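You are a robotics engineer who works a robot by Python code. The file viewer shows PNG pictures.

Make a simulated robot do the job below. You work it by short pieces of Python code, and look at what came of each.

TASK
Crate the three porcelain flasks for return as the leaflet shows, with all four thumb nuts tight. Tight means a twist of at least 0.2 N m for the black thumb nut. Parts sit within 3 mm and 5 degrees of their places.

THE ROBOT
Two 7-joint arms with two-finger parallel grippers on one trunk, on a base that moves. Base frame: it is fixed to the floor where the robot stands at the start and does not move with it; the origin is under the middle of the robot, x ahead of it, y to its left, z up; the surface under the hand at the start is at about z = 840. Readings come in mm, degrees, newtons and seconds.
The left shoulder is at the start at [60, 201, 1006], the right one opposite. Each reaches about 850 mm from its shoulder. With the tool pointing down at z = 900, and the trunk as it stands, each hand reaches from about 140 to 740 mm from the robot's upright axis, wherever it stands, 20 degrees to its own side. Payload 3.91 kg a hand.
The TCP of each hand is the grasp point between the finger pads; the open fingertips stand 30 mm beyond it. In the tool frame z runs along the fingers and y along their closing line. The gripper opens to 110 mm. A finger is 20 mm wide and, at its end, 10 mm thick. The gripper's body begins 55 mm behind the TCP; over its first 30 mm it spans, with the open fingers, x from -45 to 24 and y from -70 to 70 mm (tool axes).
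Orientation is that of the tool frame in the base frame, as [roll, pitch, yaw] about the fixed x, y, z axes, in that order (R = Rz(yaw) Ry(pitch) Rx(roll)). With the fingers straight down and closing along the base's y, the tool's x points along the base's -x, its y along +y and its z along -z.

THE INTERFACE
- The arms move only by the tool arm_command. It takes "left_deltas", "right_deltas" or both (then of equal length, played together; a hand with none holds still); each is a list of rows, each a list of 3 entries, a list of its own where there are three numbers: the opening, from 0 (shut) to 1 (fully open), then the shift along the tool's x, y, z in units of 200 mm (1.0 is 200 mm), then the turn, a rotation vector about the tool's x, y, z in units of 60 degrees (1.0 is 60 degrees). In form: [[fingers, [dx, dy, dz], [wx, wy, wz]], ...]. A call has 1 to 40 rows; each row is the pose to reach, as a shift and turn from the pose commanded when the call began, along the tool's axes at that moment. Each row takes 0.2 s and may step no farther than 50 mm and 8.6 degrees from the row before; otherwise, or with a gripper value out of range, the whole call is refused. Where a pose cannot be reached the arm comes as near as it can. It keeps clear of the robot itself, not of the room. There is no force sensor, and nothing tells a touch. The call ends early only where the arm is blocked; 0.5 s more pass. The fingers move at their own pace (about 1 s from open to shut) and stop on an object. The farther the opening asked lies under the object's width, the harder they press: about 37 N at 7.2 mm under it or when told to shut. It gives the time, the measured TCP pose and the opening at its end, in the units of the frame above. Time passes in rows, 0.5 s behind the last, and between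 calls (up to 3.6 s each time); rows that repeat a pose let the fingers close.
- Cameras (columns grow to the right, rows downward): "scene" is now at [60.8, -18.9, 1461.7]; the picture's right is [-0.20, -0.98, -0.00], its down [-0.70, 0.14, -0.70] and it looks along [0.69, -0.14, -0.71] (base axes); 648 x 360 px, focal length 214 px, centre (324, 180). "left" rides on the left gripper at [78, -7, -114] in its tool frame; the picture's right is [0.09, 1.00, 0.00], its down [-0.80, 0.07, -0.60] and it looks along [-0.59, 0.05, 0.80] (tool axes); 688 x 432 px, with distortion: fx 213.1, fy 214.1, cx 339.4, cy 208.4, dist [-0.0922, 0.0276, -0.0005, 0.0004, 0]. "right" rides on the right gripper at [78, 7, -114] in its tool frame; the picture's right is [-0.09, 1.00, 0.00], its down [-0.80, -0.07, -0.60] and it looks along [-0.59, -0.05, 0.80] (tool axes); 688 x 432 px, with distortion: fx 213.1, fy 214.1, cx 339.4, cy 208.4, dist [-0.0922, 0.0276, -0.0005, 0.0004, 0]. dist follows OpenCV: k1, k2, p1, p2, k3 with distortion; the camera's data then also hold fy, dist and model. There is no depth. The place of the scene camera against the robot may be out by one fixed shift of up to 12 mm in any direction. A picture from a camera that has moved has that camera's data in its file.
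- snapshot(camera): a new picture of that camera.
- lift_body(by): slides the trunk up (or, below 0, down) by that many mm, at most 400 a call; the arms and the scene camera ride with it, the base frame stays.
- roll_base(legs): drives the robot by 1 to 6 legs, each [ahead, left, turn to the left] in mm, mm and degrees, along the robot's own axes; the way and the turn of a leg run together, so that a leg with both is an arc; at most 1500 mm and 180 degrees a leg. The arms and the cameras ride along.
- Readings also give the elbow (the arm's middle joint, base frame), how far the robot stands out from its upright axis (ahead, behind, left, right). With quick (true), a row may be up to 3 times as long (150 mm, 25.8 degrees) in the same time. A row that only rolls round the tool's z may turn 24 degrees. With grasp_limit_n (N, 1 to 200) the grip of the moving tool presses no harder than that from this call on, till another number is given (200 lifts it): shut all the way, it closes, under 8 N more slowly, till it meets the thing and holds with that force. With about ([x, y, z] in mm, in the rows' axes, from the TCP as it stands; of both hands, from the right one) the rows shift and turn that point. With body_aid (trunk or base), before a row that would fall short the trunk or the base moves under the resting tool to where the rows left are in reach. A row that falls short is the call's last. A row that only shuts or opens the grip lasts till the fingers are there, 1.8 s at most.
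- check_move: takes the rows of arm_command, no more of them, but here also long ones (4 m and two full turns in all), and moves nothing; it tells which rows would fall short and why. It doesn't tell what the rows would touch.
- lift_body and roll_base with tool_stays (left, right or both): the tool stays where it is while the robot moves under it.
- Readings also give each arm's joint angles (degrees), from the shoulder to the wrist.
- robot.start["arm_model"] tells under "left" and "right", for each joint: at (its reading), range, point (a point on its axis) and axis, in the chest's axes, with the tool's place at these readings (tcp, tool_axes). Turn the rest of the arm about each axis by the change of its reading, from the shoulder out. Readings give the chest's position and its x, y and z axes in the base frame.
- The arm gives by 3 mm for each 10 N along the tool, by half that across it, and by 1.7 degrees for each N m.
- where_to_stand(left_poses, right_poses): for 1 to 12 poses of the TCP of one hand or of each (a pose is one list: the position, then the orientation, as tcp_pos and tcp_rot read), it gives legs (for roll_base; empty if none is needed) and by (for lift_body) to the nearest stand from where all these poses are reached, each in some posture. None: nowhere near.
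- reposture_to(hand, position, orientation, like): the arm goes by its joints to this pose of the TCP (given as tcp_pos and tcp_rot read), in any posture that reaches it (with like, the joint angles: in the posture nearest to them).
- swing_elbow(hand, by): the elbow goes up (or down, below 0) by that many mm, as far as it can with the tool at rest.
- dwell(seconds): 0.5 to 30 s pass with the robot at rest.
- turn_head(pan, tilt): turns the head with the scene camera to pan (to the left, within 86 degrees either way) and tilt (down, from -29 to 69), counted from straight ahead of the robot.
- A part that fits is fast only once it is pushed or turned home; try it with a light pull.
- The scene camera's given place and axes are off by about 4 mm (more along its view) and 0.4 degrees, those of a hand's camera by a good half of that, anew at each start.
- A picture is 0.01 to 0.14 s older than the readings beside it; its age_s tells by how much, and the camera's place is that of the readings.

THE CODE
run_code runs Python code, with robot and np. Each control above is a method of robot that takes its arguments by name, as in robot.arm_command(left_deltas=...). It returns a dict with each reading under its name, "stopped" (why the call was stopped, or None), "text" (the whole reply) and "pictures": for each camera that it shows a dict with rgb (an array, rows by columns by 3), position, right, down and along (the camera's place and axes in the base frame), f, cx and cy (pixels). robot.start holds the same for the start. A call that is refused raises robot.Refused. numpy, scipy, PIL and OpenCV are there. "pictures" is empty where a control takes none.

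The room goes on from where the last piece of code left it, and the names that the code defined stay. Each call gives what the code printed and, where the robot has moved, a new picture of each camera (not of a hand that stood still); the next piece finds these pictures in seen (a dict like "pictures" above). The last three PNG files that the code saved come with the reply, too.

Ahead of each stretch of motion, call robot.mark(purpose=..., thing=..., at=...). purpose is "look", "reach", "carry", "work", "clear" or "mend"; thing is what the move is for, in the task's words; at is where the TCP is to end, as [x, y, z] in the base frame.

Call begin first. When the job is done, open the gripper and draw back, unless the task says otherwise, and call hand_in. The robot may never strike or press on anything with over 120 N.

Request:
begin()

```text
The code runs in /workdir/runs/start0.
t: 0.0
left_tcp_pos: [444.7, 26.7, 1097.1]
left_tcp_rot: [-180.0, -0.1, 179.9]
left_gripper_width: 109.9
left_joint angles: [-37.2, 29.0, -3.9, 75.1, -14.8, 87.4, 35.8]
left_elbow: [188.8, 208.7, 1320.1]
right_tcp_pos: [354.4, -365.6, 1101.4]
right_tcp_rot: [179.9, -0.2, 180.0]
right_gripper_width: 109.9
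right_joint angles: [8.6, -2.7, -1.1, 92.5, -19.8, 86.9, -9.2]
right_elbow: [42.8, -314.9, 1323.5]
trunk travel left (down, up): [-450.0, 140.0]
robot x, y, heading: [-0.9, -3.1, 0.1]
stands out: [497.0, 287.0, 298.0, 436.0]
chest position: [1.4, -0.8, 1006.4]
chest axes: [[1.0, 0.0, -0.0014], [0.0, 1.0, 0.0007], [0.0014, -0.0007, 1.0]]
head pan, tilt: [-11.4, 45.1]
at 0 s; pictures: scene, right, left
```

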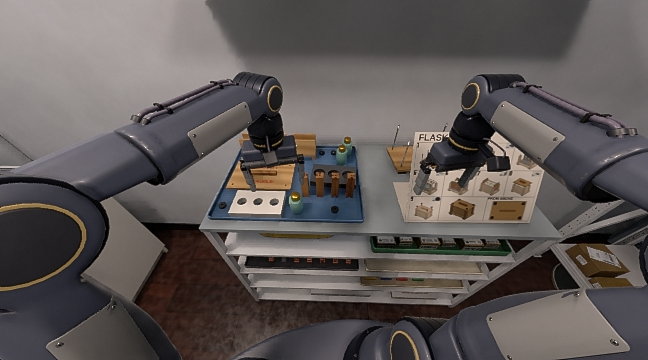

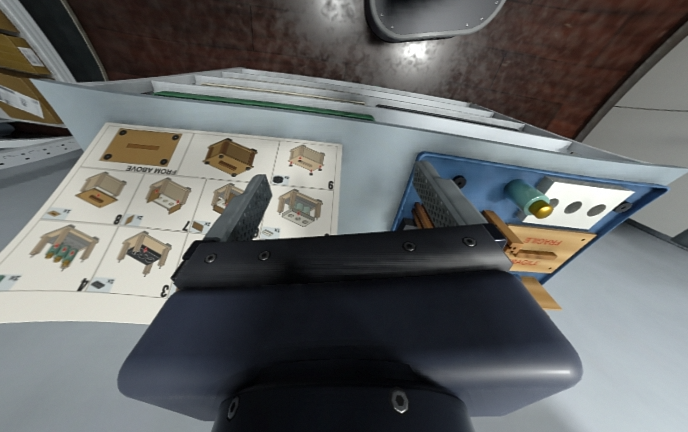

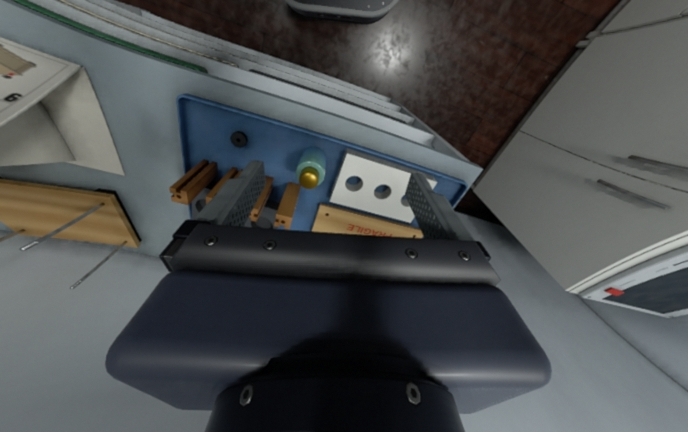

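```python
import numpy as np, cv2
from PIL import Image
print(robot.start.keys())
P=robot.start['pictures']
for k,v in P.items():
    print(k,{a:b for a,b in v.items() if a!='rgb'})
print(robot.start['arm_model'])
def crop(p,box,s,name):
    im=p['rgb'] if isinstance(p,dict) else p
    x0,y0,x1,y1=box
    c=cv2.resize(np.ascontiguousarray(im[y0:y1,x0:x1]),None,fx=s,fy=s,interpolation=cv2.INTER_CUBIC)
    Image.fromarray(c).save(name)
crop(P['scene'],(200,110,380,240),7,'a.png')
crop(P['scene'],(375,110,560,240),7,'b.png')
im=np.ascontiguousarray(P['right']['rgb'][::-1,::-1])
crop(im,(330,90,688,330),4,'c.png')
```

```text
dict_keys(['stopped', 'text', 't', 'left_tcp_pos', 'left_tcp_rot', 'left_gripper_width', 'left_joint angles', 'left_elbow', 'right_tcp_pos', 'right_tcp_rot', 'right_gripper_width', 'right_joint angles', 'right_elbow', 'trunk travel left (down, up)', 'robot x, y, heading', 'stands out', 'chest position', 'chest axes', 'head pan, tilt', 'pictures', 'arm_model'])
scene {'position': array([  60.8,  -18.9, 1461.7]), 'right': array([-1.971e-01, -9.804e-01, -5.000e-04]), 'down': array([-0.6958,  0.1402, -0.7044]), 'along': array([ 0.6907, -0.1385, -0.7098]), 'f': 213.5, 'cx': 324.0, 'cy': 180.0, 'age_s': 0.08}
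right {'position': array([ 276.6, -358.9, 1214.9]), 'right': array([8.780e-02, 9.961e-01, 6.000e-04]), 'down': array([ 0.8013, -0.0709,  0.5941]), 'along': array([ 0.5918, -0.0518, -0.8044]), 'f': 213.1, 'cx': 339.4, 'cy': 208.4, 'fy': 214.1, 'dist': array([-0.0922,  0.0276, -0.0005,  0.0004,  0.    ]), 'model': 'radial', 'age_s': 0.11}
left {'position': array([ 367.3,   18. , 1212.4]), 'right': array([-0.0872,  0.9962, -0.0011]), 'down': array([0.8013, 0.0709, 0.5941]), 'along': array([ 0.5919,  0.051 , -0.8044]), 'f': 213.1, 'cx': 339.4, 'cy': 208.4, 'fy': 214.1, 'dist': array([-0.0922,  0.0276, -0.0005,  0.0004,  0.    ]), 'model': 'radial', 'age_s': 0.106}
{'left': {'at': [-37.18, 28.95, -3.85, 75.14, -14.75, 87.41, 35.77], 'range': [[-129.0, 129.0], [-84.0, 118.0], [-147.0, 147.0], [2.0, 152.0], [-164.0, 164.0], [-115.0, 115.0], [-172.0, 172.0]], 'point': [[58.8, 146.9, -151.0], [58.6, 202.2, 0.2], [97.6, 204.8, 93.7], [188.5, 210.9, 312.1], [269.5, 152.6, 307.7], [441.4, 28.7, 298.5], [441.5, 28.6, 228.5]], 'axis': [[-0.0013, 0.3436, 0.9391], [0.6047, 0.7482, -0.2729], [-0.3844, -0.0259, -0.9228], [0.5565, 0.7911, -0.254], [-0.8105, 0.5841, 0.0434], [0.5847, 0.8113, 0.0004], [-0.0018, 0.0008, 1.0]], 'slides': [False, False, False, False, False, False, False], 'tcp': [441.8, 28.5, 93.5], 'tool_axes': [[-1.0, 0.0001, -0.0018], [0.0001, 1.0, -0.0008], [0.0018, -0.0008, -1.0]]}, 'right': {'at': [8.65, -2.72, -1.1, 92.49, -19.82, 86.87, -9.25], 'range': [[-129.0, 129.0], [-84.0, 118.0], [-147.0, 147.0], [2.0, 152.0], [-164.0, 164.0], [-115.0, 115.0], [-172.0, 172.0]], 'point': [[58.8, -145.6, -150.8], [58.6, -200.7, 0.5], [53.7, -234.6, 95.9], [42.3, -313.9, 318.5], [140.7, -330.0, 313.2], [349.8, -364.0, 302.0], [349.9, -364.0, 232.0]], 'axis': [[0.0013, 0.3422, -0.9396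], [0.1499, 0.9289, 0.3385], [-0.0483, -0.3351, 0.941], [0.1688, 0.9257, 0.3384], [0.9856, -0.1605, -0.0527], [0.1607, 0.987, -0.0002], [0.0018, -0.0005, -1.0]], 'slides': [False, False, False, False, False, False, False], 'tcp': [350.2, -364.1, 97.0], 'tool_axes': [[-1.0, 0.0, -0.0018], [0.0, 1.0, -0.0005], [0.0018, -0.0005, -1.0]]}}
at 0 s; pictures: a.png, b.png, c.png
```

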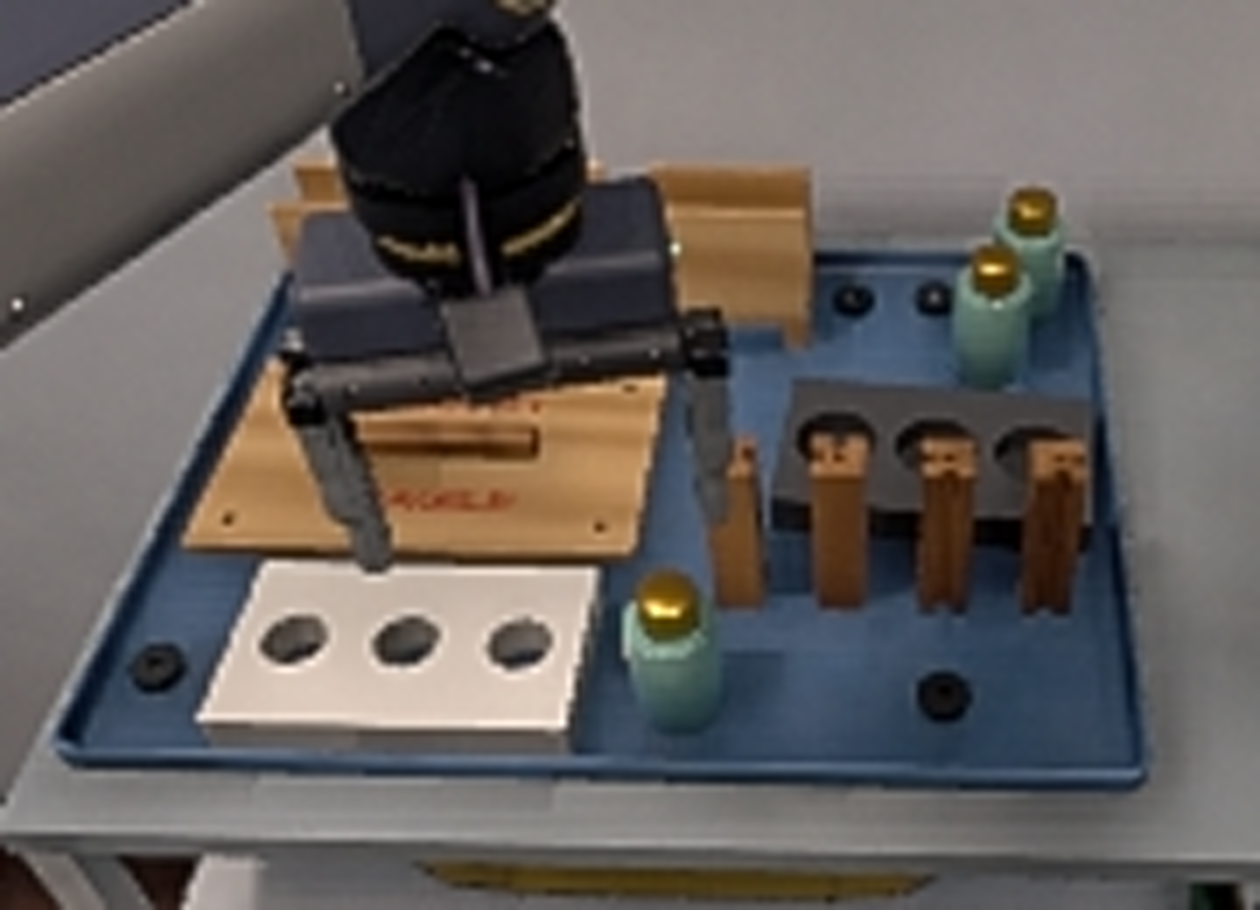

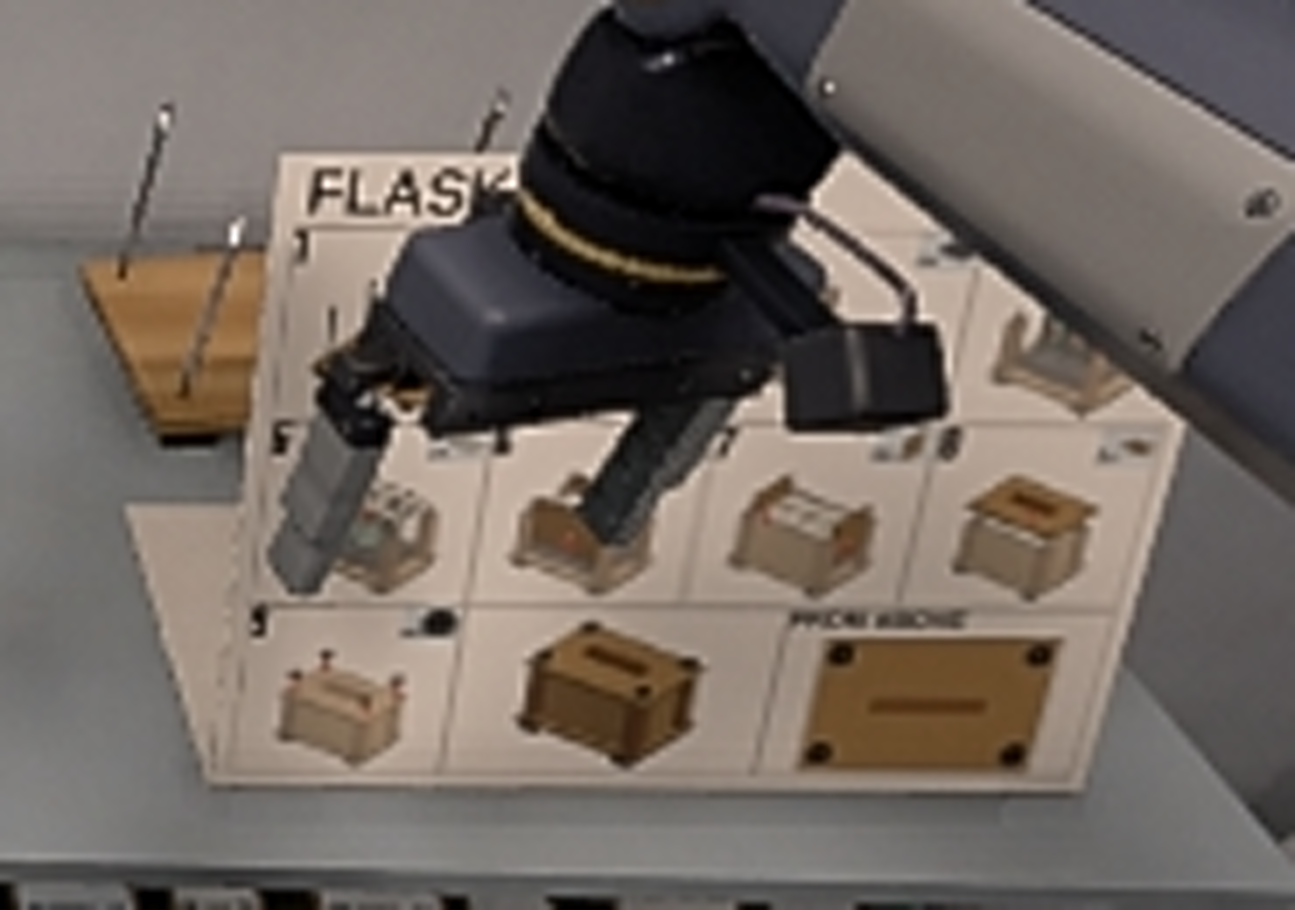

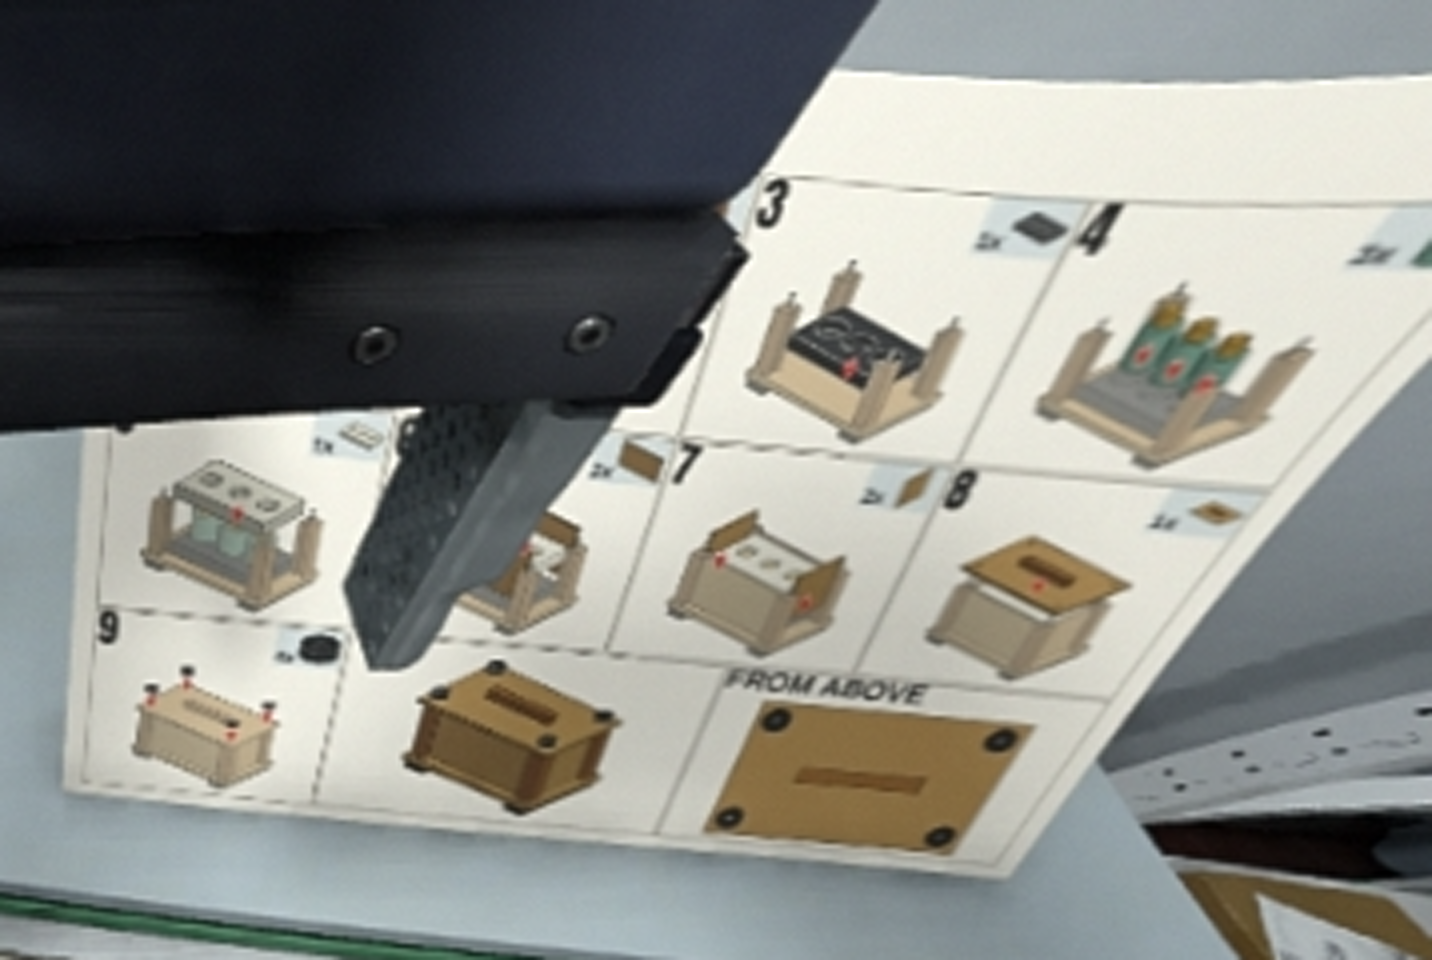

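```python
from scipy.spatial.transform import Rotation as Rot
def ray(p,u,v):
    if 'dist' in p:
        K=np.array([[p['f'],0,p['cx']],[0,p['fy'],p['cy']],[0,0,1.]])
        xy=cv2.undistortPointsIter(np.array([[[u,v]]],float),K,np.array(p['dist'],float),None,None,(cv2.TERM_CRITERIA_COUNT|cv2.TERM_CRITERIA_EPS,100,1e-9))[0,0]
    else:
        xy=np.array([(u-p['cx'])/p['f'],(v-p['cy'])/p['f']])
    d=xy[0]*np.array(p['right'])+xy[1]*np.array(p['down'])+np.array(p['along'])
    return np.array(p['position'],float),d/np.linalg.norm(d)
def onz(p,u,v,z):
    o,d=ray(p,u,v); return o+d*(z-o[2])/d[2]
def proj(p,X):
    X=np.atleast_2d(np.array(X,float))-np.array(p['position'])
    x=X@np.array(p['right']);y=X@np.array(p['down']);z=X@np.array(p['along'])
    x=x/z;y=y/z
    if 'dist' in p:
        k1,k2,p1,p2,k3=p['dist'];r2=x*x+y*y
        f=1+k1*r2+k2*r2*r2+k3*r2**3
        xd=x*f+2*p1*x*y+p2*(r2+2*x*x); yd=y*f+p1*(r2+2*y*y)+2*p2*x*y
        return np.stack([p['f']*xd+p['cx'],p['fy']*yd+p['cy']],1)
    return np.stack([p['f']*x+p['cx'],p['f']*y+p['cy']],1)
def tri(*obs):
    A=np.zeros((3,3));b=np.zeros(3);rs=[]
    for p,u,v in obs:
        o,d=ray(p,u,v);M=np.eye(3)-np.outer(d,d);A+=M;b+=M@o;rs.append((o,M))
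    X=np.linalg.solve(A,b)
    return X,[round(float(np.linalg.norm(M@(X-o))),1) for o,M in rs]
np.set_printoptions(precision=1,suppress=True,linewidth=160)
S=P['scene']
def a(u,v): return (200+u/7,110+v/7)
def b(u,v): return (375+u/7,110+v/7)
for n,uv,z in [('tray FL',a(60,750),850),('tray FR',a(1145,775),850),('tray BR',a(1085,255),850),('flask1',a(678,715),845),('nut1',a(158,665),855),('nut2',a(943,695),855),('nut3',a(853,298),855),('nut4',a(933,298),855),
 ('post1',a(740,605),845),('post2',a(840,605),845),('post3',a(943,610),845),('post4',a(1047,610),845),
 ('leaf FL',b(210,785),840),('leaf FR',b(1085,793),840),('leaf BL',b(125,505),840),('base BL',b(80,268),860),('base FL',b(160,433),860),('rod BL',b(122,275),860),('rod FL',b(183,395),860),('table FL',(200,229),840),('table FR',(561,238),840),('table back',(370,145),840)]:
    print(n,onz(S,*uv,z))
crop(P['left'],(0,60,500,310),3,'a.png')
crop(P['right'],(390,130,688,330),4,'b.png')
```

```text
tray FL [557.9 286.9 850. ]
tray FR [ 438.7 -231.5  850. ]
tray BR [ 848.5 -328.2  850. ]
flask1 [522.7 -13.4 845. ]
nut1 [599.2 244.4 855. ]
nut2 [ 501.2 -145.6  855. ]
nut3 [ 827.  -162.6  855. ]
nut4 [ 816.6 -214.   855. ]
post1 [588.8 -54.2 845. ]
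post2 [ 578.1 -107.2  845. ]
post3 [ 563.7 -160.9  845. ]
post4 [ 552.6 -215.8  845. ]
leaf FL [ 411.2 -372.4  840. ]
leaf FR [ 322.8 -788.5  840. ]
leaf BL [ 598.5 -411.9  840. ]
base BL [ 792.8 -462.2  860. ]
base FL [ 632.5 -444.3  860. ]
rod BL [ 780.1 -486.4  860. ]
rod FL [ 661.2 -472.7  860. ]
table FL [521.4 311.6 840. ]
table FR [ 255.8 -838.5  840. ]
table back [ 858.1 -408.7  840. ]
at 0 s; pictures: a.png, b.png
```

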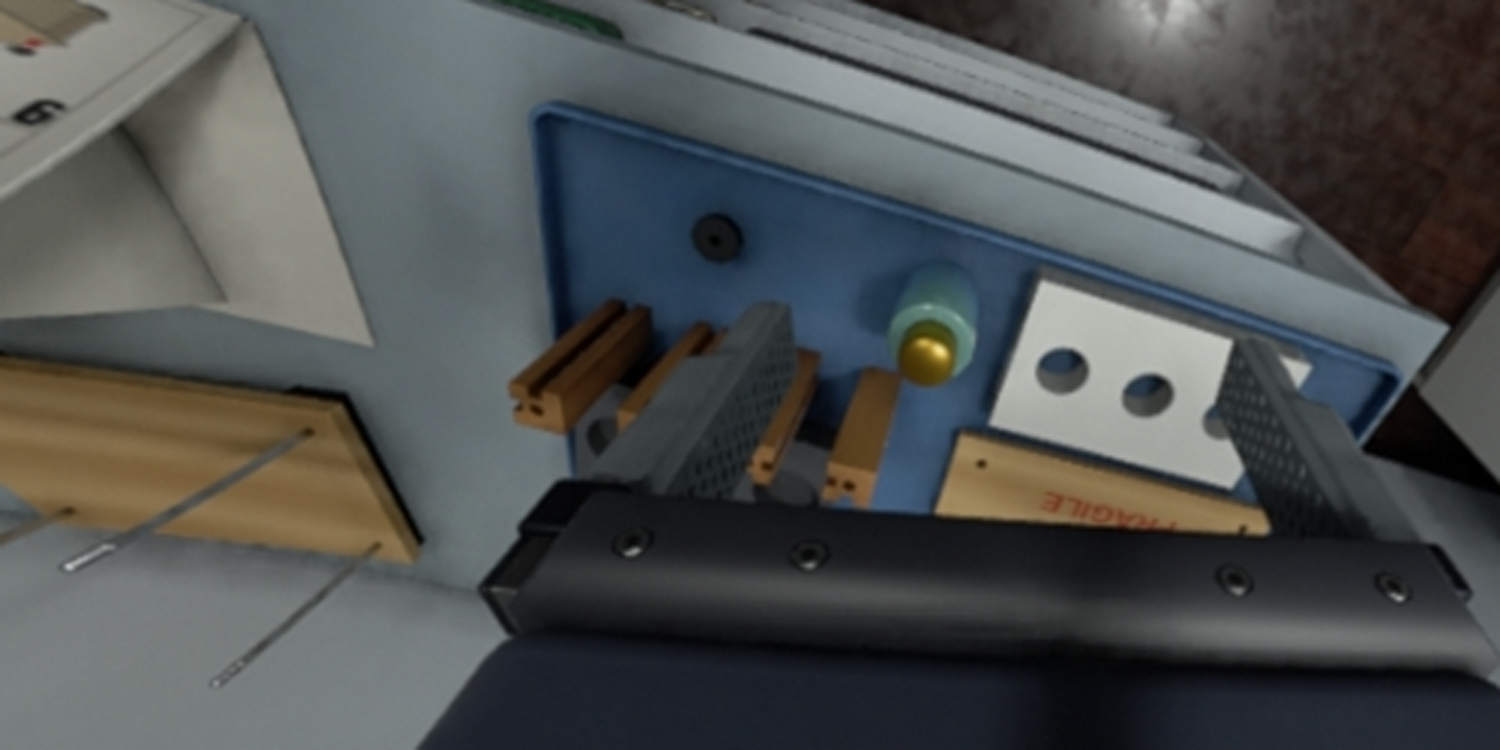

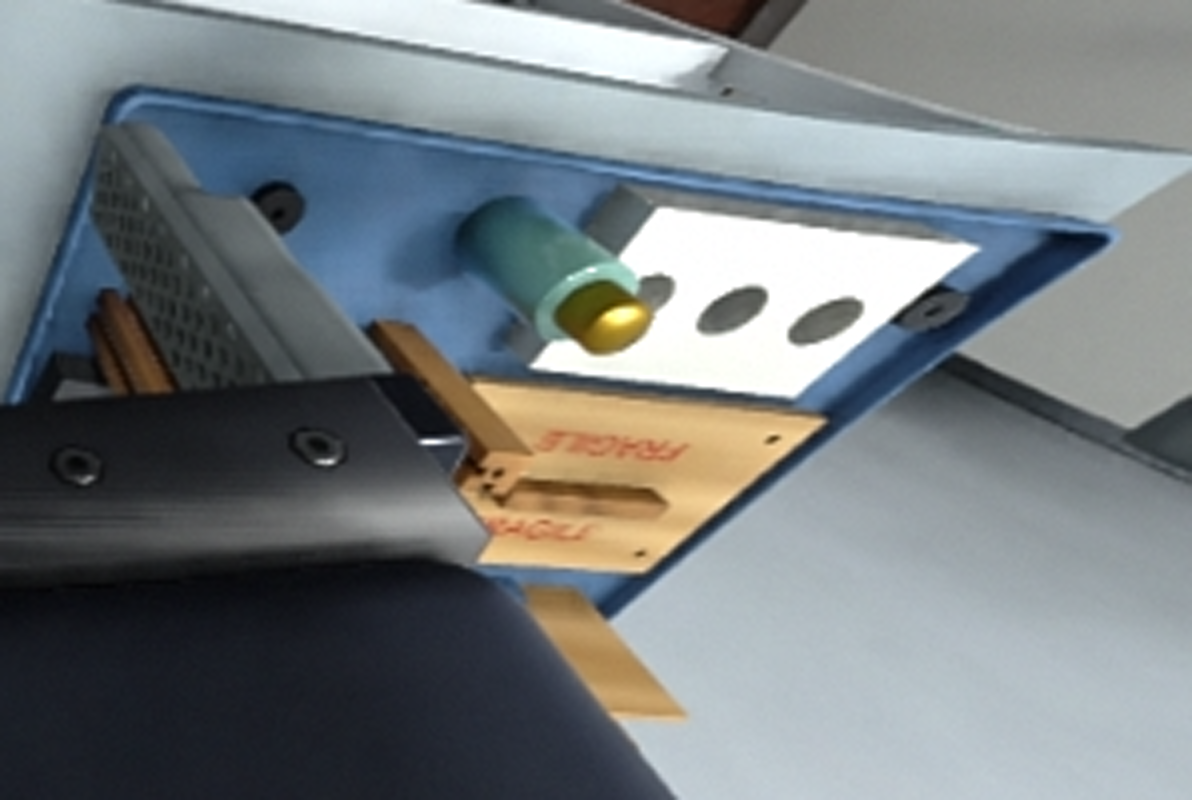

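```python
crop(P['left'],(230,0,450,60),5,'a.png')
crop(P['right'],(330,0,550,80),5,'b.png')
for z in (0,100,200,300):
    print(z,onz(P['right'],435,41,z),onz(P['left'],345,22,z), onz(P['right'],368,10,z),onz(P['right'],500,5,z))
print(robot.where_to_stand(right_poses=[[780,-490,1000,180,0,167],[660,-475,1000,180,0,167],[740,-660,1000,180,0,167],[620,-640,1000,180,0,167],[578,-107,930,180,0,167]])['text'])
print(robot.where_to_stand(right_poses=[[780,-490,1150,180,0,167],[660,-475,1150,180,0,167],[740,-660,1150,180,0,167],[620,-640,1150,180,0,167],[578,-107,930,180,0,167],[827,-162,870,180,0,167]])['text'])
```

```text
0 [246.1  92.4   0. ] [232.5  29.6   0. ] [ 112.4 -218.7    0. ] [139.8 356.1   0. ]
100 [248.6  55.3 100. ] [243.6  28.6 100. ] [ 126.  -230.2  100. ] [151.1 297.3 100. ]
200 [251.1  18.1 200. ] [254.7  27.7 200. ] [ 139.5 -241.8  200. ] [162.3 238.4 200. ]
300 [253.6 -19.  300. ] [265.9  26.7 300. ] [ 153.  -253.3  300. ] [173.6 179.6 300. ]
legs: [[75.0, -225.0, 0.0], [0.0, 0.0, 30.0]]
by: 100.0
legs: None
by: None
at 0 s; pictures: scene, a.png, b.png
```

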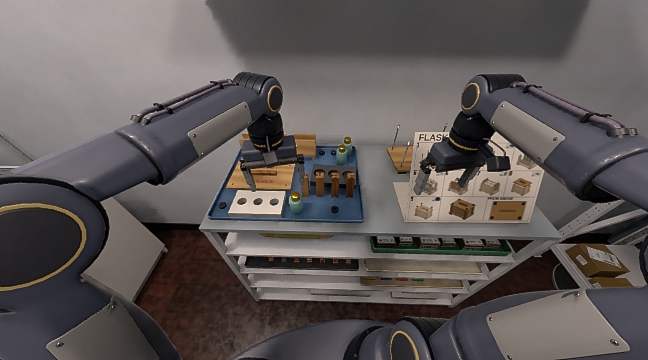

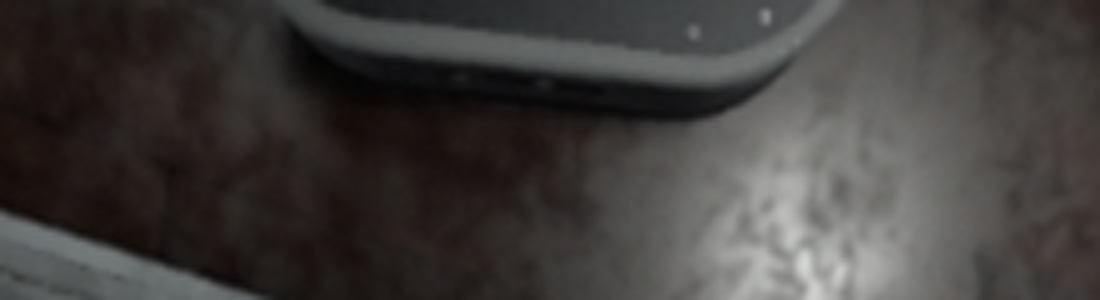

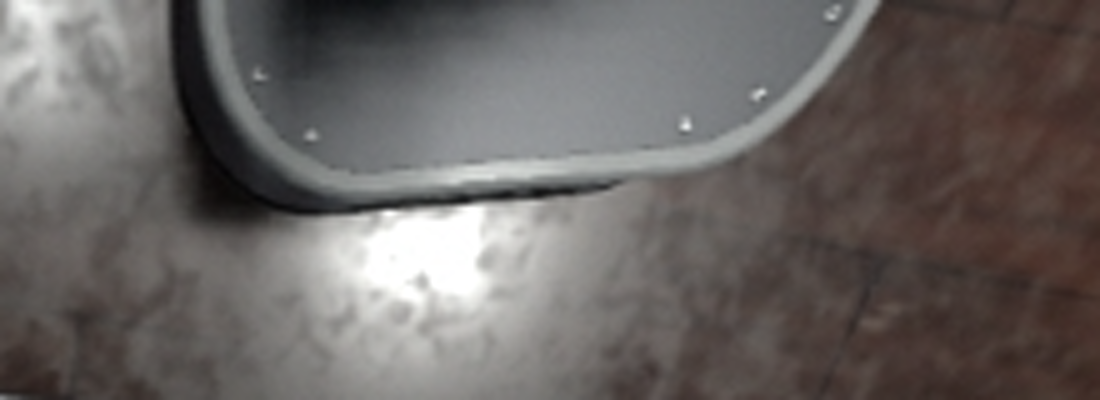

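```python
L=P['left'];R_=P['right']
def la(u,v): return (u/3-0.33,60+v/3-0.33)
def rb(u,v): return (390+u/4-0.375,130+v/4-0.375)
def a(u,v): return (200+u/7-0.43,110+v/7-0.43)
def b(u,v): return (375+u/7-0.43,110+v/7-0.43)
def rc(u,v): return (687-(330+u/4-0.375),431-(90+v/4-0.375))
th=np.radians(-13); N=np.array([np.cos(th),np.sin(th),0]);Lf=np.array([-np.sin(th),np.cos(th),0])
def T(X): return np.array([X@N,X@Lf,X[2]])
for n,obs in [('rodFL foot',[(S,*b(183,395)),(L,*la(308,432))]),('rodFL top',[(S,*b(238,222)),(L,*la(65,568))]),
 ('rodBL foot',[(S,*b(122,275)),(L,*la(377,547))]),('rodBL top',[(S,*b(168,105)),(L,*la(213,685))]),
 ('leaf FL',[(S,*b(210,785)),(L,*la(247,20)),(R_,*rc(65,793))]),('leaf BL',[(S,*b(125,505)),(L,*la(373,345))]),
 ('leaf FR',[(S,*b(1085,793)),(R_,*rc(1008,880))]),
 ('nut2',[(S,*a(943,693)),(L,*la(716,240)),(R_,*rb(277,208))]),
 ('nut1',[(S,*a(156,665)),(R_,*rb(933,310))]),
 ('flask cap',[(S,*a(667,595)),(L,*la(927,358)),(R_,*rb(613,325))]),
 ('white hole1',[(S,*a(520,643)),(L,*la(1062,370))]),('white hole2',[(S,*a(406,641)),(L,*la(1147,395)),(R_,*rb(732,310))]),
 ('lid hole',[(S,*a(600,526)),(L,*la(981,463))]),('lid hole2',[(S,*a(228,518)),(L,*la(1243,529)),(R_,*rb(772,440))]),
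 ('post4 top',[(S,*a(1057,460)),(L,*la(537,409))]),
 ('table FL',[(S,199.5,228.5),(L,*la(1447,325))]),
 ('base FL',[(S,*b(160,433)),(L,*la(340,405))]),('base BL',[(S,*b(80,268)),(L,*la(415,562))]),
 ]:
    X,r=tri(*obs);print(n,X,T(X),r)
o,d=ray(S,*b(280,153)); 
for l in (-265,-270,-275):
    X=o+d*(l-o@Lf)/(d@Lf); print(T(X))
```

```text
rodFL foot [ 650.7 -462.3  872.4] [ 738.  -304.   872.4] [0.7, 0.7]
rodFL top [ 648.7 -458.6  997.7] [ 735.3 -300.9  997.7] [0.5, 0.5]
rodBL foot [ 768.  -476.2  871.6] [ 855.5 -291.2  871.6] [1.1, 1.1]
rodBL top [ 766.3 -474.5  996.6] [ 853.4 -289.9  996.6] [1.5, 1.5]
leaf FL [ 407.  -366.9  848. ] [ 479.1 -265.9  848. ] [1.4, 0.4, 1.6]
leaf BL [ 590.2 -403.5  850.1] [ 665.8 -260.4  850.1] [1.7, 1.7]
leaf FR [ 323.5 -783.4  842. ] [ 491.5 -690.6  842. ] [1.7, 1.7]
nut2 [ 497.2 -143.6  860.5] [516.7 -28.1 860.5] [2.7, 0.2, 2.9]
nut1 [590.4 242.5 863.9] [520.7 369.1 863.9] [2.6, 2.6]
flask cap [524.5 -15.1 932.8] [514.4 103.2 932.8] [3.1, 1.2, 2.0]
white hole1 [545.5  57.8 894.7] [518.5 179.1 894.7] [0.1, 0.1]
white hole2 [569.4 115.4 876.5] [528.9 240.5 876.5] [3.3, 1.0, 2.4]
lid hole [617.1  14.8 894. ] [598.  153.2 894. ] [0.6, 0.6]
lid hole2 [685.2 215.2 867.2] [619.2 363.8 867.2] [3.5, 1.5, 2.1]
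post4 top [ 556.1 -210.4  955.5] [589.2 -79.9 955.5] [1.2, 1.2]
table FL [515.3 307.2 849.7] [433.  415.2 849.7] [1.3, 1.3]
base FL [ 636.2 -444.7  857.7] [ 720.  -290.2  857.7] [0.9, 0.9]
base BL [ 785.7 -455.3  868.3] [ 868.  -266.9  868.3] [0.3, 0.3]
[ 635.8 -265.  1103.2]
[ 646.8 -270.  1096.3]
[ 657.8 -275.  1089.4]
at 0 s; pictures: none, as the robot has not moved
```

```python
X1,r=tri((L,230+694/5-.4,32/5-.4),(R_,330+685/5-.4,123/5-.4));print(X1,r)
X2,r=tri((L,230+766/5-.4,16/5-.4),(R_,330+757/5-.4,95/5-.4));print(X2,r)
zb=X1[2]
for u,v in [(200,10),(215,85),(260,150),(340,195),(500,188),(680,172),(760,135),(830,70),(878,5)]:
    print(onz(R_,330+u/5-.4,v/5-.4,zb-10))
# table front edge from left & right cams
for p,pts in [(L,[(200,72),(300,104),(400,138),(480,168)]),(R_,[(40,80),(200,100),(400,128),(680,167)]),(S,[(200,228),(300,231),(400,233),(555,237)])]:
    print([T(onz(p,u,v,846)) for u,v in pts])
crop(S,(150,100,648,360),3,'a.png')
```

```text
[210.8 102.1 259.6] [0.2, 0.2]
[198.6 149.1 260.4] [0.3, 0.3]
[ 124.4 -241.7  249.6]
[ 165.5 -231.7  249.6]
[ 205.1 -199.5  249.6]
[ 236.2 -140.2  249.6]
[239.5 -22.1 249.6]
[238.1 110.2 249.6]
[220.5 163.5 249.6]
[188.7 202.2 249.6]
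[158.7 222.6 249.6]
[array([433.3, -97.3, 846. ]), array([434.4,  59.6, 846. ]), array([434.3, 236.9, 846. ]), array([434.6, 412.9, 846. ])]
[array([ 441. , -743.1,  846. ]), array([ 435. , -505.1,  846. ]), array([ 437.2, -170.5,  846. ]), array([429.7, 395.7, 846. ])]
[array([438.1, 418.4, 846. ]), array([436.2,  85. , 846. ]), array([ 438. , -241.6,  846. ]), array([ 437.4, -735.6,  846. ])]
at 0 s; pictures: a.png
```

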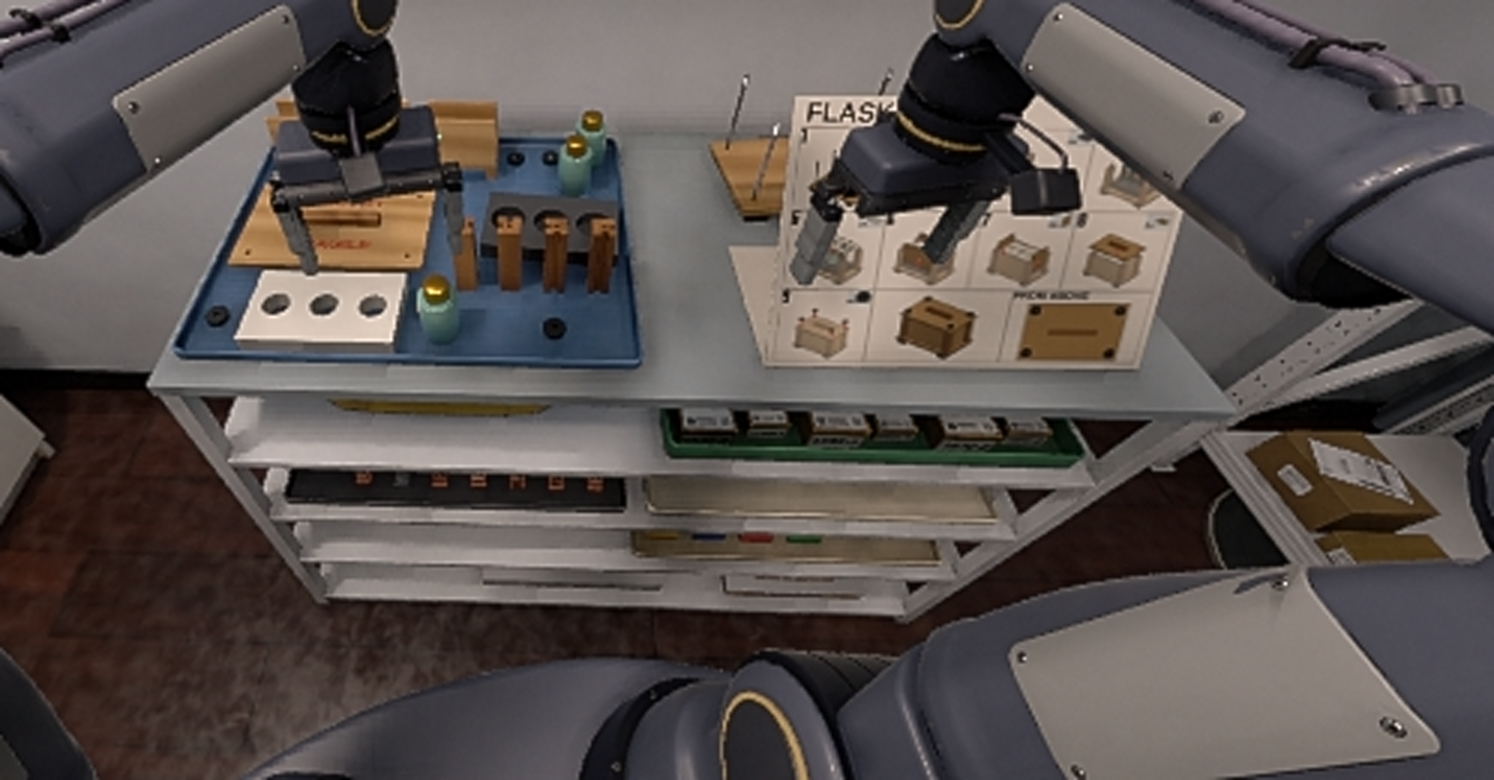

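```python
from scipy.optimize import least_squares
AM=robot.start['arm_model']
def fk(q,hand='right',full=False):
    m=AM[hand];Rm=np.eye(3);t=np.zeros(3);pts=[]
    for i in range(7):
        p=np.array(m['point'][i]);ax=np.array(m['axis'][i]);ax=ax/np.linalg.norm(ax)
        pts.append(Rm@p+t)
        Ri=Rot.from_rotvec(ax*np.radians(q[i]-m['at'][i])).as_matrix()
        t=t+Rm@(p-Ri@p);Rm=Rm@Ri
    pos=Rm@np.array(m['tcp'])+t;Rt=Rm@np.array(m['tool_axes']).T
    return (pos,Rt,np.array(pts)) if full else (pos,Rt)
def Rz(a): return Rot.from_euler('z',a,degrees=True).as_matrix()
def Rdown(yaw): return Rot.from_euler('xyz',[180,0,yaw],degrees=True).as_matrix()
def W(n,l,z): return N*n+Lf*l+np.array([0,0,z])
rng=np.array(AM['right']['range'])
def ik(pos,Rt,chest,head,q0=None,w=0.02):
    p=Rz(-head)@(pos-chest);Rr=Rz(-head)@Rt
    q0=np.array(AM['right']['at'] if q0 is None else q0,float)
    def f(q):
        a,b_,pts=fk(q,full=True)
        return np.r_[a-p,300*Rot.from_matrix(b_@Rr.T).as_rotvec(),w*(q[2]-0)]
    s=least_squares(f,np.clip(q0,rng[:,0]+3.1,rng[:,1]-3.1),bounds=(rng[:,0]+3,rng[:,1]-3))
    a,b_,pts=fk(s.x,full=True)
    return s.x,np.linalg.norm(s.fun[:6]),Rz(head)@pts[3]+chest
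tg={'rodBR hi':(870,-470,1110),'rodBL hi':(855,-290,1110),'rodFR lo':(755,-485,960),'rodFL lo':(736,-303,960),'cradle':(800,-388,905),'post4':(589,-80,940),'post1':(589,85,940),'flask':(514,103,925),'flaskB':(850,-85,925),'nut1':(520,369,880),'nutB':(842,30,880),'nut2':(516,-28,880),'wall':(850,290,960),'wall hi':(850,290,1080),'lid':(680,260,890)}
for phi,nn,ll in [(45,120,-30),(60,125,-100),(75,140,-150)]:
    print('phi',phi)
    chest=W(nn,ll,1146);head=phi-13
    for k,v in tg.items():
        q,e,el=ik(W(*v),Rdown(180+head-50),chest,head)
        print(k,q,round(e,1),T(el))
```

```text
phi 45
rodBR hi [ 73.5  53.8  -0.4   5.   -5.4  99.1 -25.7] 26.9 [ 580.1 -297.8 1244.7]
rodBL hi [ 56.2  34.5  -0.   46.  -11.1  82.9  -6.5] 0.0 [ 551.6 -228.5 1353.8]
rodFR lo [ 82.6  41.6  -0.   55.8  -2.9  62.8 -31.7] 0.0 [ 532.6 -319.2 1307.9]
rodFL lo [ 65.1  27.5  -0.   88.4 -11.6  46.4  -8.4] 0.0 [ 516.  -250.7 1380. ]
cradle [ 71.8  45.6  -0.   60.8  -7.6  54.7 -18.4] 0.0 [ 566.2 -286.8 1290.2]
post4 [ 33.4  20.   -0.  127.2 -39.2  27.   50.9] 0.0 [ 490.6 -181.5 1423.1]
post1 [  7.6  34.4  -0.  113.3 -36.1  35.1  72.8] 0.0 [ 521.1  -81.1 1400.2]
flask [ -1.7  36.9  -0.  122.2 -44.7  29.1  92.7] 0.0 [ 507.9  -48.4 1402.7]
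flaskB [ 39.   48.   -0.   64.9 -18.8  55.8  20.1] 0.0 [ 600.8 -152.3 1305.3]
nut1 [-18.2  72.3  -0.   65.1 -24.4  51.8  85. ] 0.0 [ 477.4  127.6 1278. ]
nutB [ 28.9  58.4  -0.   59.1 -21.6  54.6  32.6] 0.0 [ 616.6  -87.6 1265.9]
nut2 [ 22.9  35.   -0.  136.1 -87.4  18.4 113. ] 0.0 [ 546.5 -121.6 1381. ]
wall [  6.5  83.7   0.    5.  -20.   85.5  43.4] 33.5 [ 573.5   71.3 1168.9]
wall hi [  3.   74.3   0.2   5.  -20.6  94.3  43.5] 44.9 [ 566.4   65.7 1227.3]
lid [  0.9  64.   -0.   66.1 -25.5  52.6  65.2] 0.0 [ 557.    45.  1284.6]
phi 60
rodBR hi [ 90.7  52.6  -0.    5.    0.2 102.2 -40.6] 1.9 [ 605.7 -313.7 1247.6]
rodBL hi [ 72.   26.3  -0.   57.2  -6.3  77.5 -21.7] 0.0 [ 556.7 -228.5 1382.6]
rodFR lo [ 98.8  36.4  -0.   66.7   3.5  57.2 -50.2] 0.0 [ 554.6 -316.  1334.2]
rodFL lo [ 79.9  22.5  -0.   95.8  -5.3  42.1 -26.6] 0.0 [ 535.4 -243.4 1396.4]
cradle [ 86.7  40.2  -0.   70.8  -1.6  49.  -35.8] 0.0 [ 588.  -285.3 1314.6]
post4 [ 43.4  15.8  -0.  131.1 -38.2  23.8  40.6] 0.0 [ 509.2 -177.3 1430.5]
post1 [ 17.1  30.4  -0.  114.8 -35.8  34.1  62.7] 0.0 [ 536.9  -81.9 1403.4]
flask [  7.   33.7  -0.  122.4 -44.6  28.9  83.4] 0.0 [ 522.9  -47.5 1403.1]
flaskB [ 51.6  41.6  -0.   72.  -15.8  51.6   6.6] 0.0 [ 615.7 -155.  1323.8]
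nut1 [ -6.9  69.6  -0.   62.3 -25.   53.5  72.9] 0.0 [ 489.   120.3 1270.8]
nutB [ 40.7  52.3  -0.   65.2 -19.6  51.   20.1] 0.0 [ 632.4  -91.6 1281.5]
nut2 [ 30.4  32.5  -0.  138.4  85.7 -17.3 -67.5] 0.0 [ 565.6 -106.1 1383. ]
wall [ 18.3  79.5  -0.2   5.  -18.9  86.1  30.9] 27.5 [ 588.9   64.2 1169.1]
wall hi [ 14.8  70.   -0.2   5.  -19.5  95.1  31. ] 38.9 [ 581.9   58.1 1227.9]
lid [ 11.9  59.6  -0.   66.9 -25.2  52.1  53.5] 0.0 [ 570.2   39.9 1286.9]
phi 75
rodBR hi [ -60.8  -63.4  -43.5   23.3 -121.4  112.   -46.2] 0.0 [ 600.3 -365.4 1198.2]
rodBL hi [ 91.1  21.9  -0.   63.6   0.3  74.5 -41.1] 0.0 [ 566.1 -206.4 1398.2]
rodFR lo [-30.3 -81.  -67.1  70.9 -93.2  95.  -27.9] 0.0 [ 444.5 -469.4 1138.2]
rodFL lo [ 97.8  20.3  -0.  100.    4.   39.9 -50.4] 0.0 [ 555.2 -217.3 1404.4]
cradle [103.8  38.5  -0.   75.7   6.3  46.4 -57.3] 0.0 [ 608.9 -267.  1325. ]
post4 [ 58.3  11.1  -0.  135.2 -33.   19.5  21.6] 0.0 [ 517.6 -155.4 1439.2]
post1 [ 29.7  24.7  -0.  118.6 -34.9  31.4  49.5] 0.0 [ 545.5  -71.5 1411.3]
flask [ 18.6  28.5  -0.  125.5 -45.8  26.9  72.9] 0.0 [ 533.3  -36.9 1408.2]
flaskB [ 67.1  36.2  -0.   78.1 -10.5  47.7 -11.3] 0.0 [ 625.9 -139.6 1340.2]
nut1 [  5.4  63.5  -0.   65.9 -25.8  51.6  60.9] 0.0 [ 502.6  125.1 1278.7]
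nutB [ 55.1  46.   -0.   71.8 -15.7  46.7   4.1] 0.0 [ 643.6  -80.5 1298.9]
nut2 [ 42.7  29.2  -0.  142.   71.7 -15.4 -65.4] 0.0 [ 579.1  -81.9 1385.8]
wall [ 31.9  75.1  -0.1   5.  -16.9  87.8  16.7] 12.1 [ 606.2   72.7 1169.5]
wall hi [ 28.7  65.2  -0.1   5.  -17.7  96.9  16.8] 23.8 [ 599.1   66.3 1229.5]
lid [ 24.7  53.   -0.   72.1 -24.4  49.1  40.4] 0.0 [ 582.    45.7 1299.5]
at 0 s; pictures: none, as the robot has not moved
```

```python
LOG=[]
def keep(tag,cams=('scene','right','left')):
    out={}
    for c in cams:
        r=robot.snapshot(camera=c); p=r['pictures'][c]; p['tag']=tag;p['cam']=c
        p['rd']={k:v for k,v in r.items() if k not in('pictures','text')}
        LOG.append(p);out[c]=p
    return out
robot.mark(purpose='reach',thing='corner post',at=[354,-366,1241])
r=robot.lift_body(by=140);print(r['text'])
P1=keep('lifted')
im=np.ascontiguousarray(P1['right']['rgb'][::-1,::-1])
crop(im,(360,170,620,350),6,'a.png')
crop(P1['scene'],(370,130,560,260),7,'b.png')
print(P1['right']['rd'].keys())
```

```text
t: 2.3
left_tcp_pos: [446.0, 26.3, 1237.8]
left_tcp_rot: [179.9, -0.1, 179.9]
left_gripper_width: 109.9
left_joint angles: [-37.2, 29.0, -4.0, 75.1, -14.7, 87.4, 35.7]
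left_elbow: [189.9, 209.9, 1456.2]
right_tcp_pos: [353.3, -365.7, 1239.7]
right_tcp_rot: [179.9, -0.2, 180.0]
right_gripper_width: 109.9
right_joint angles: [7.7, -2.6, -2.1, 92.4, -19.8, 86.9, -9.2]
right_elbow: [45.8, -315.6, 1464.4]
trunk travel left (down, up): [-590.0, 0.0]
robot x, y, heading: [-0.9, -3.1, 0.1]
stands out: [498.0, 287.0, 297.0, 436.0]
chest position: [1.1, -0.3, 1146.3]
chest axes: [[1.0, 0.0, -0.0014], [0.0, 1.0, 0.0008], [0.0014, -0.0008, 1.0]]
head pan, tilt: [-11.4, 45.1]
dict_keys(['stopped', 'taken'])
at 2 s; pictures: scene, right, left, a.png, b.png
```

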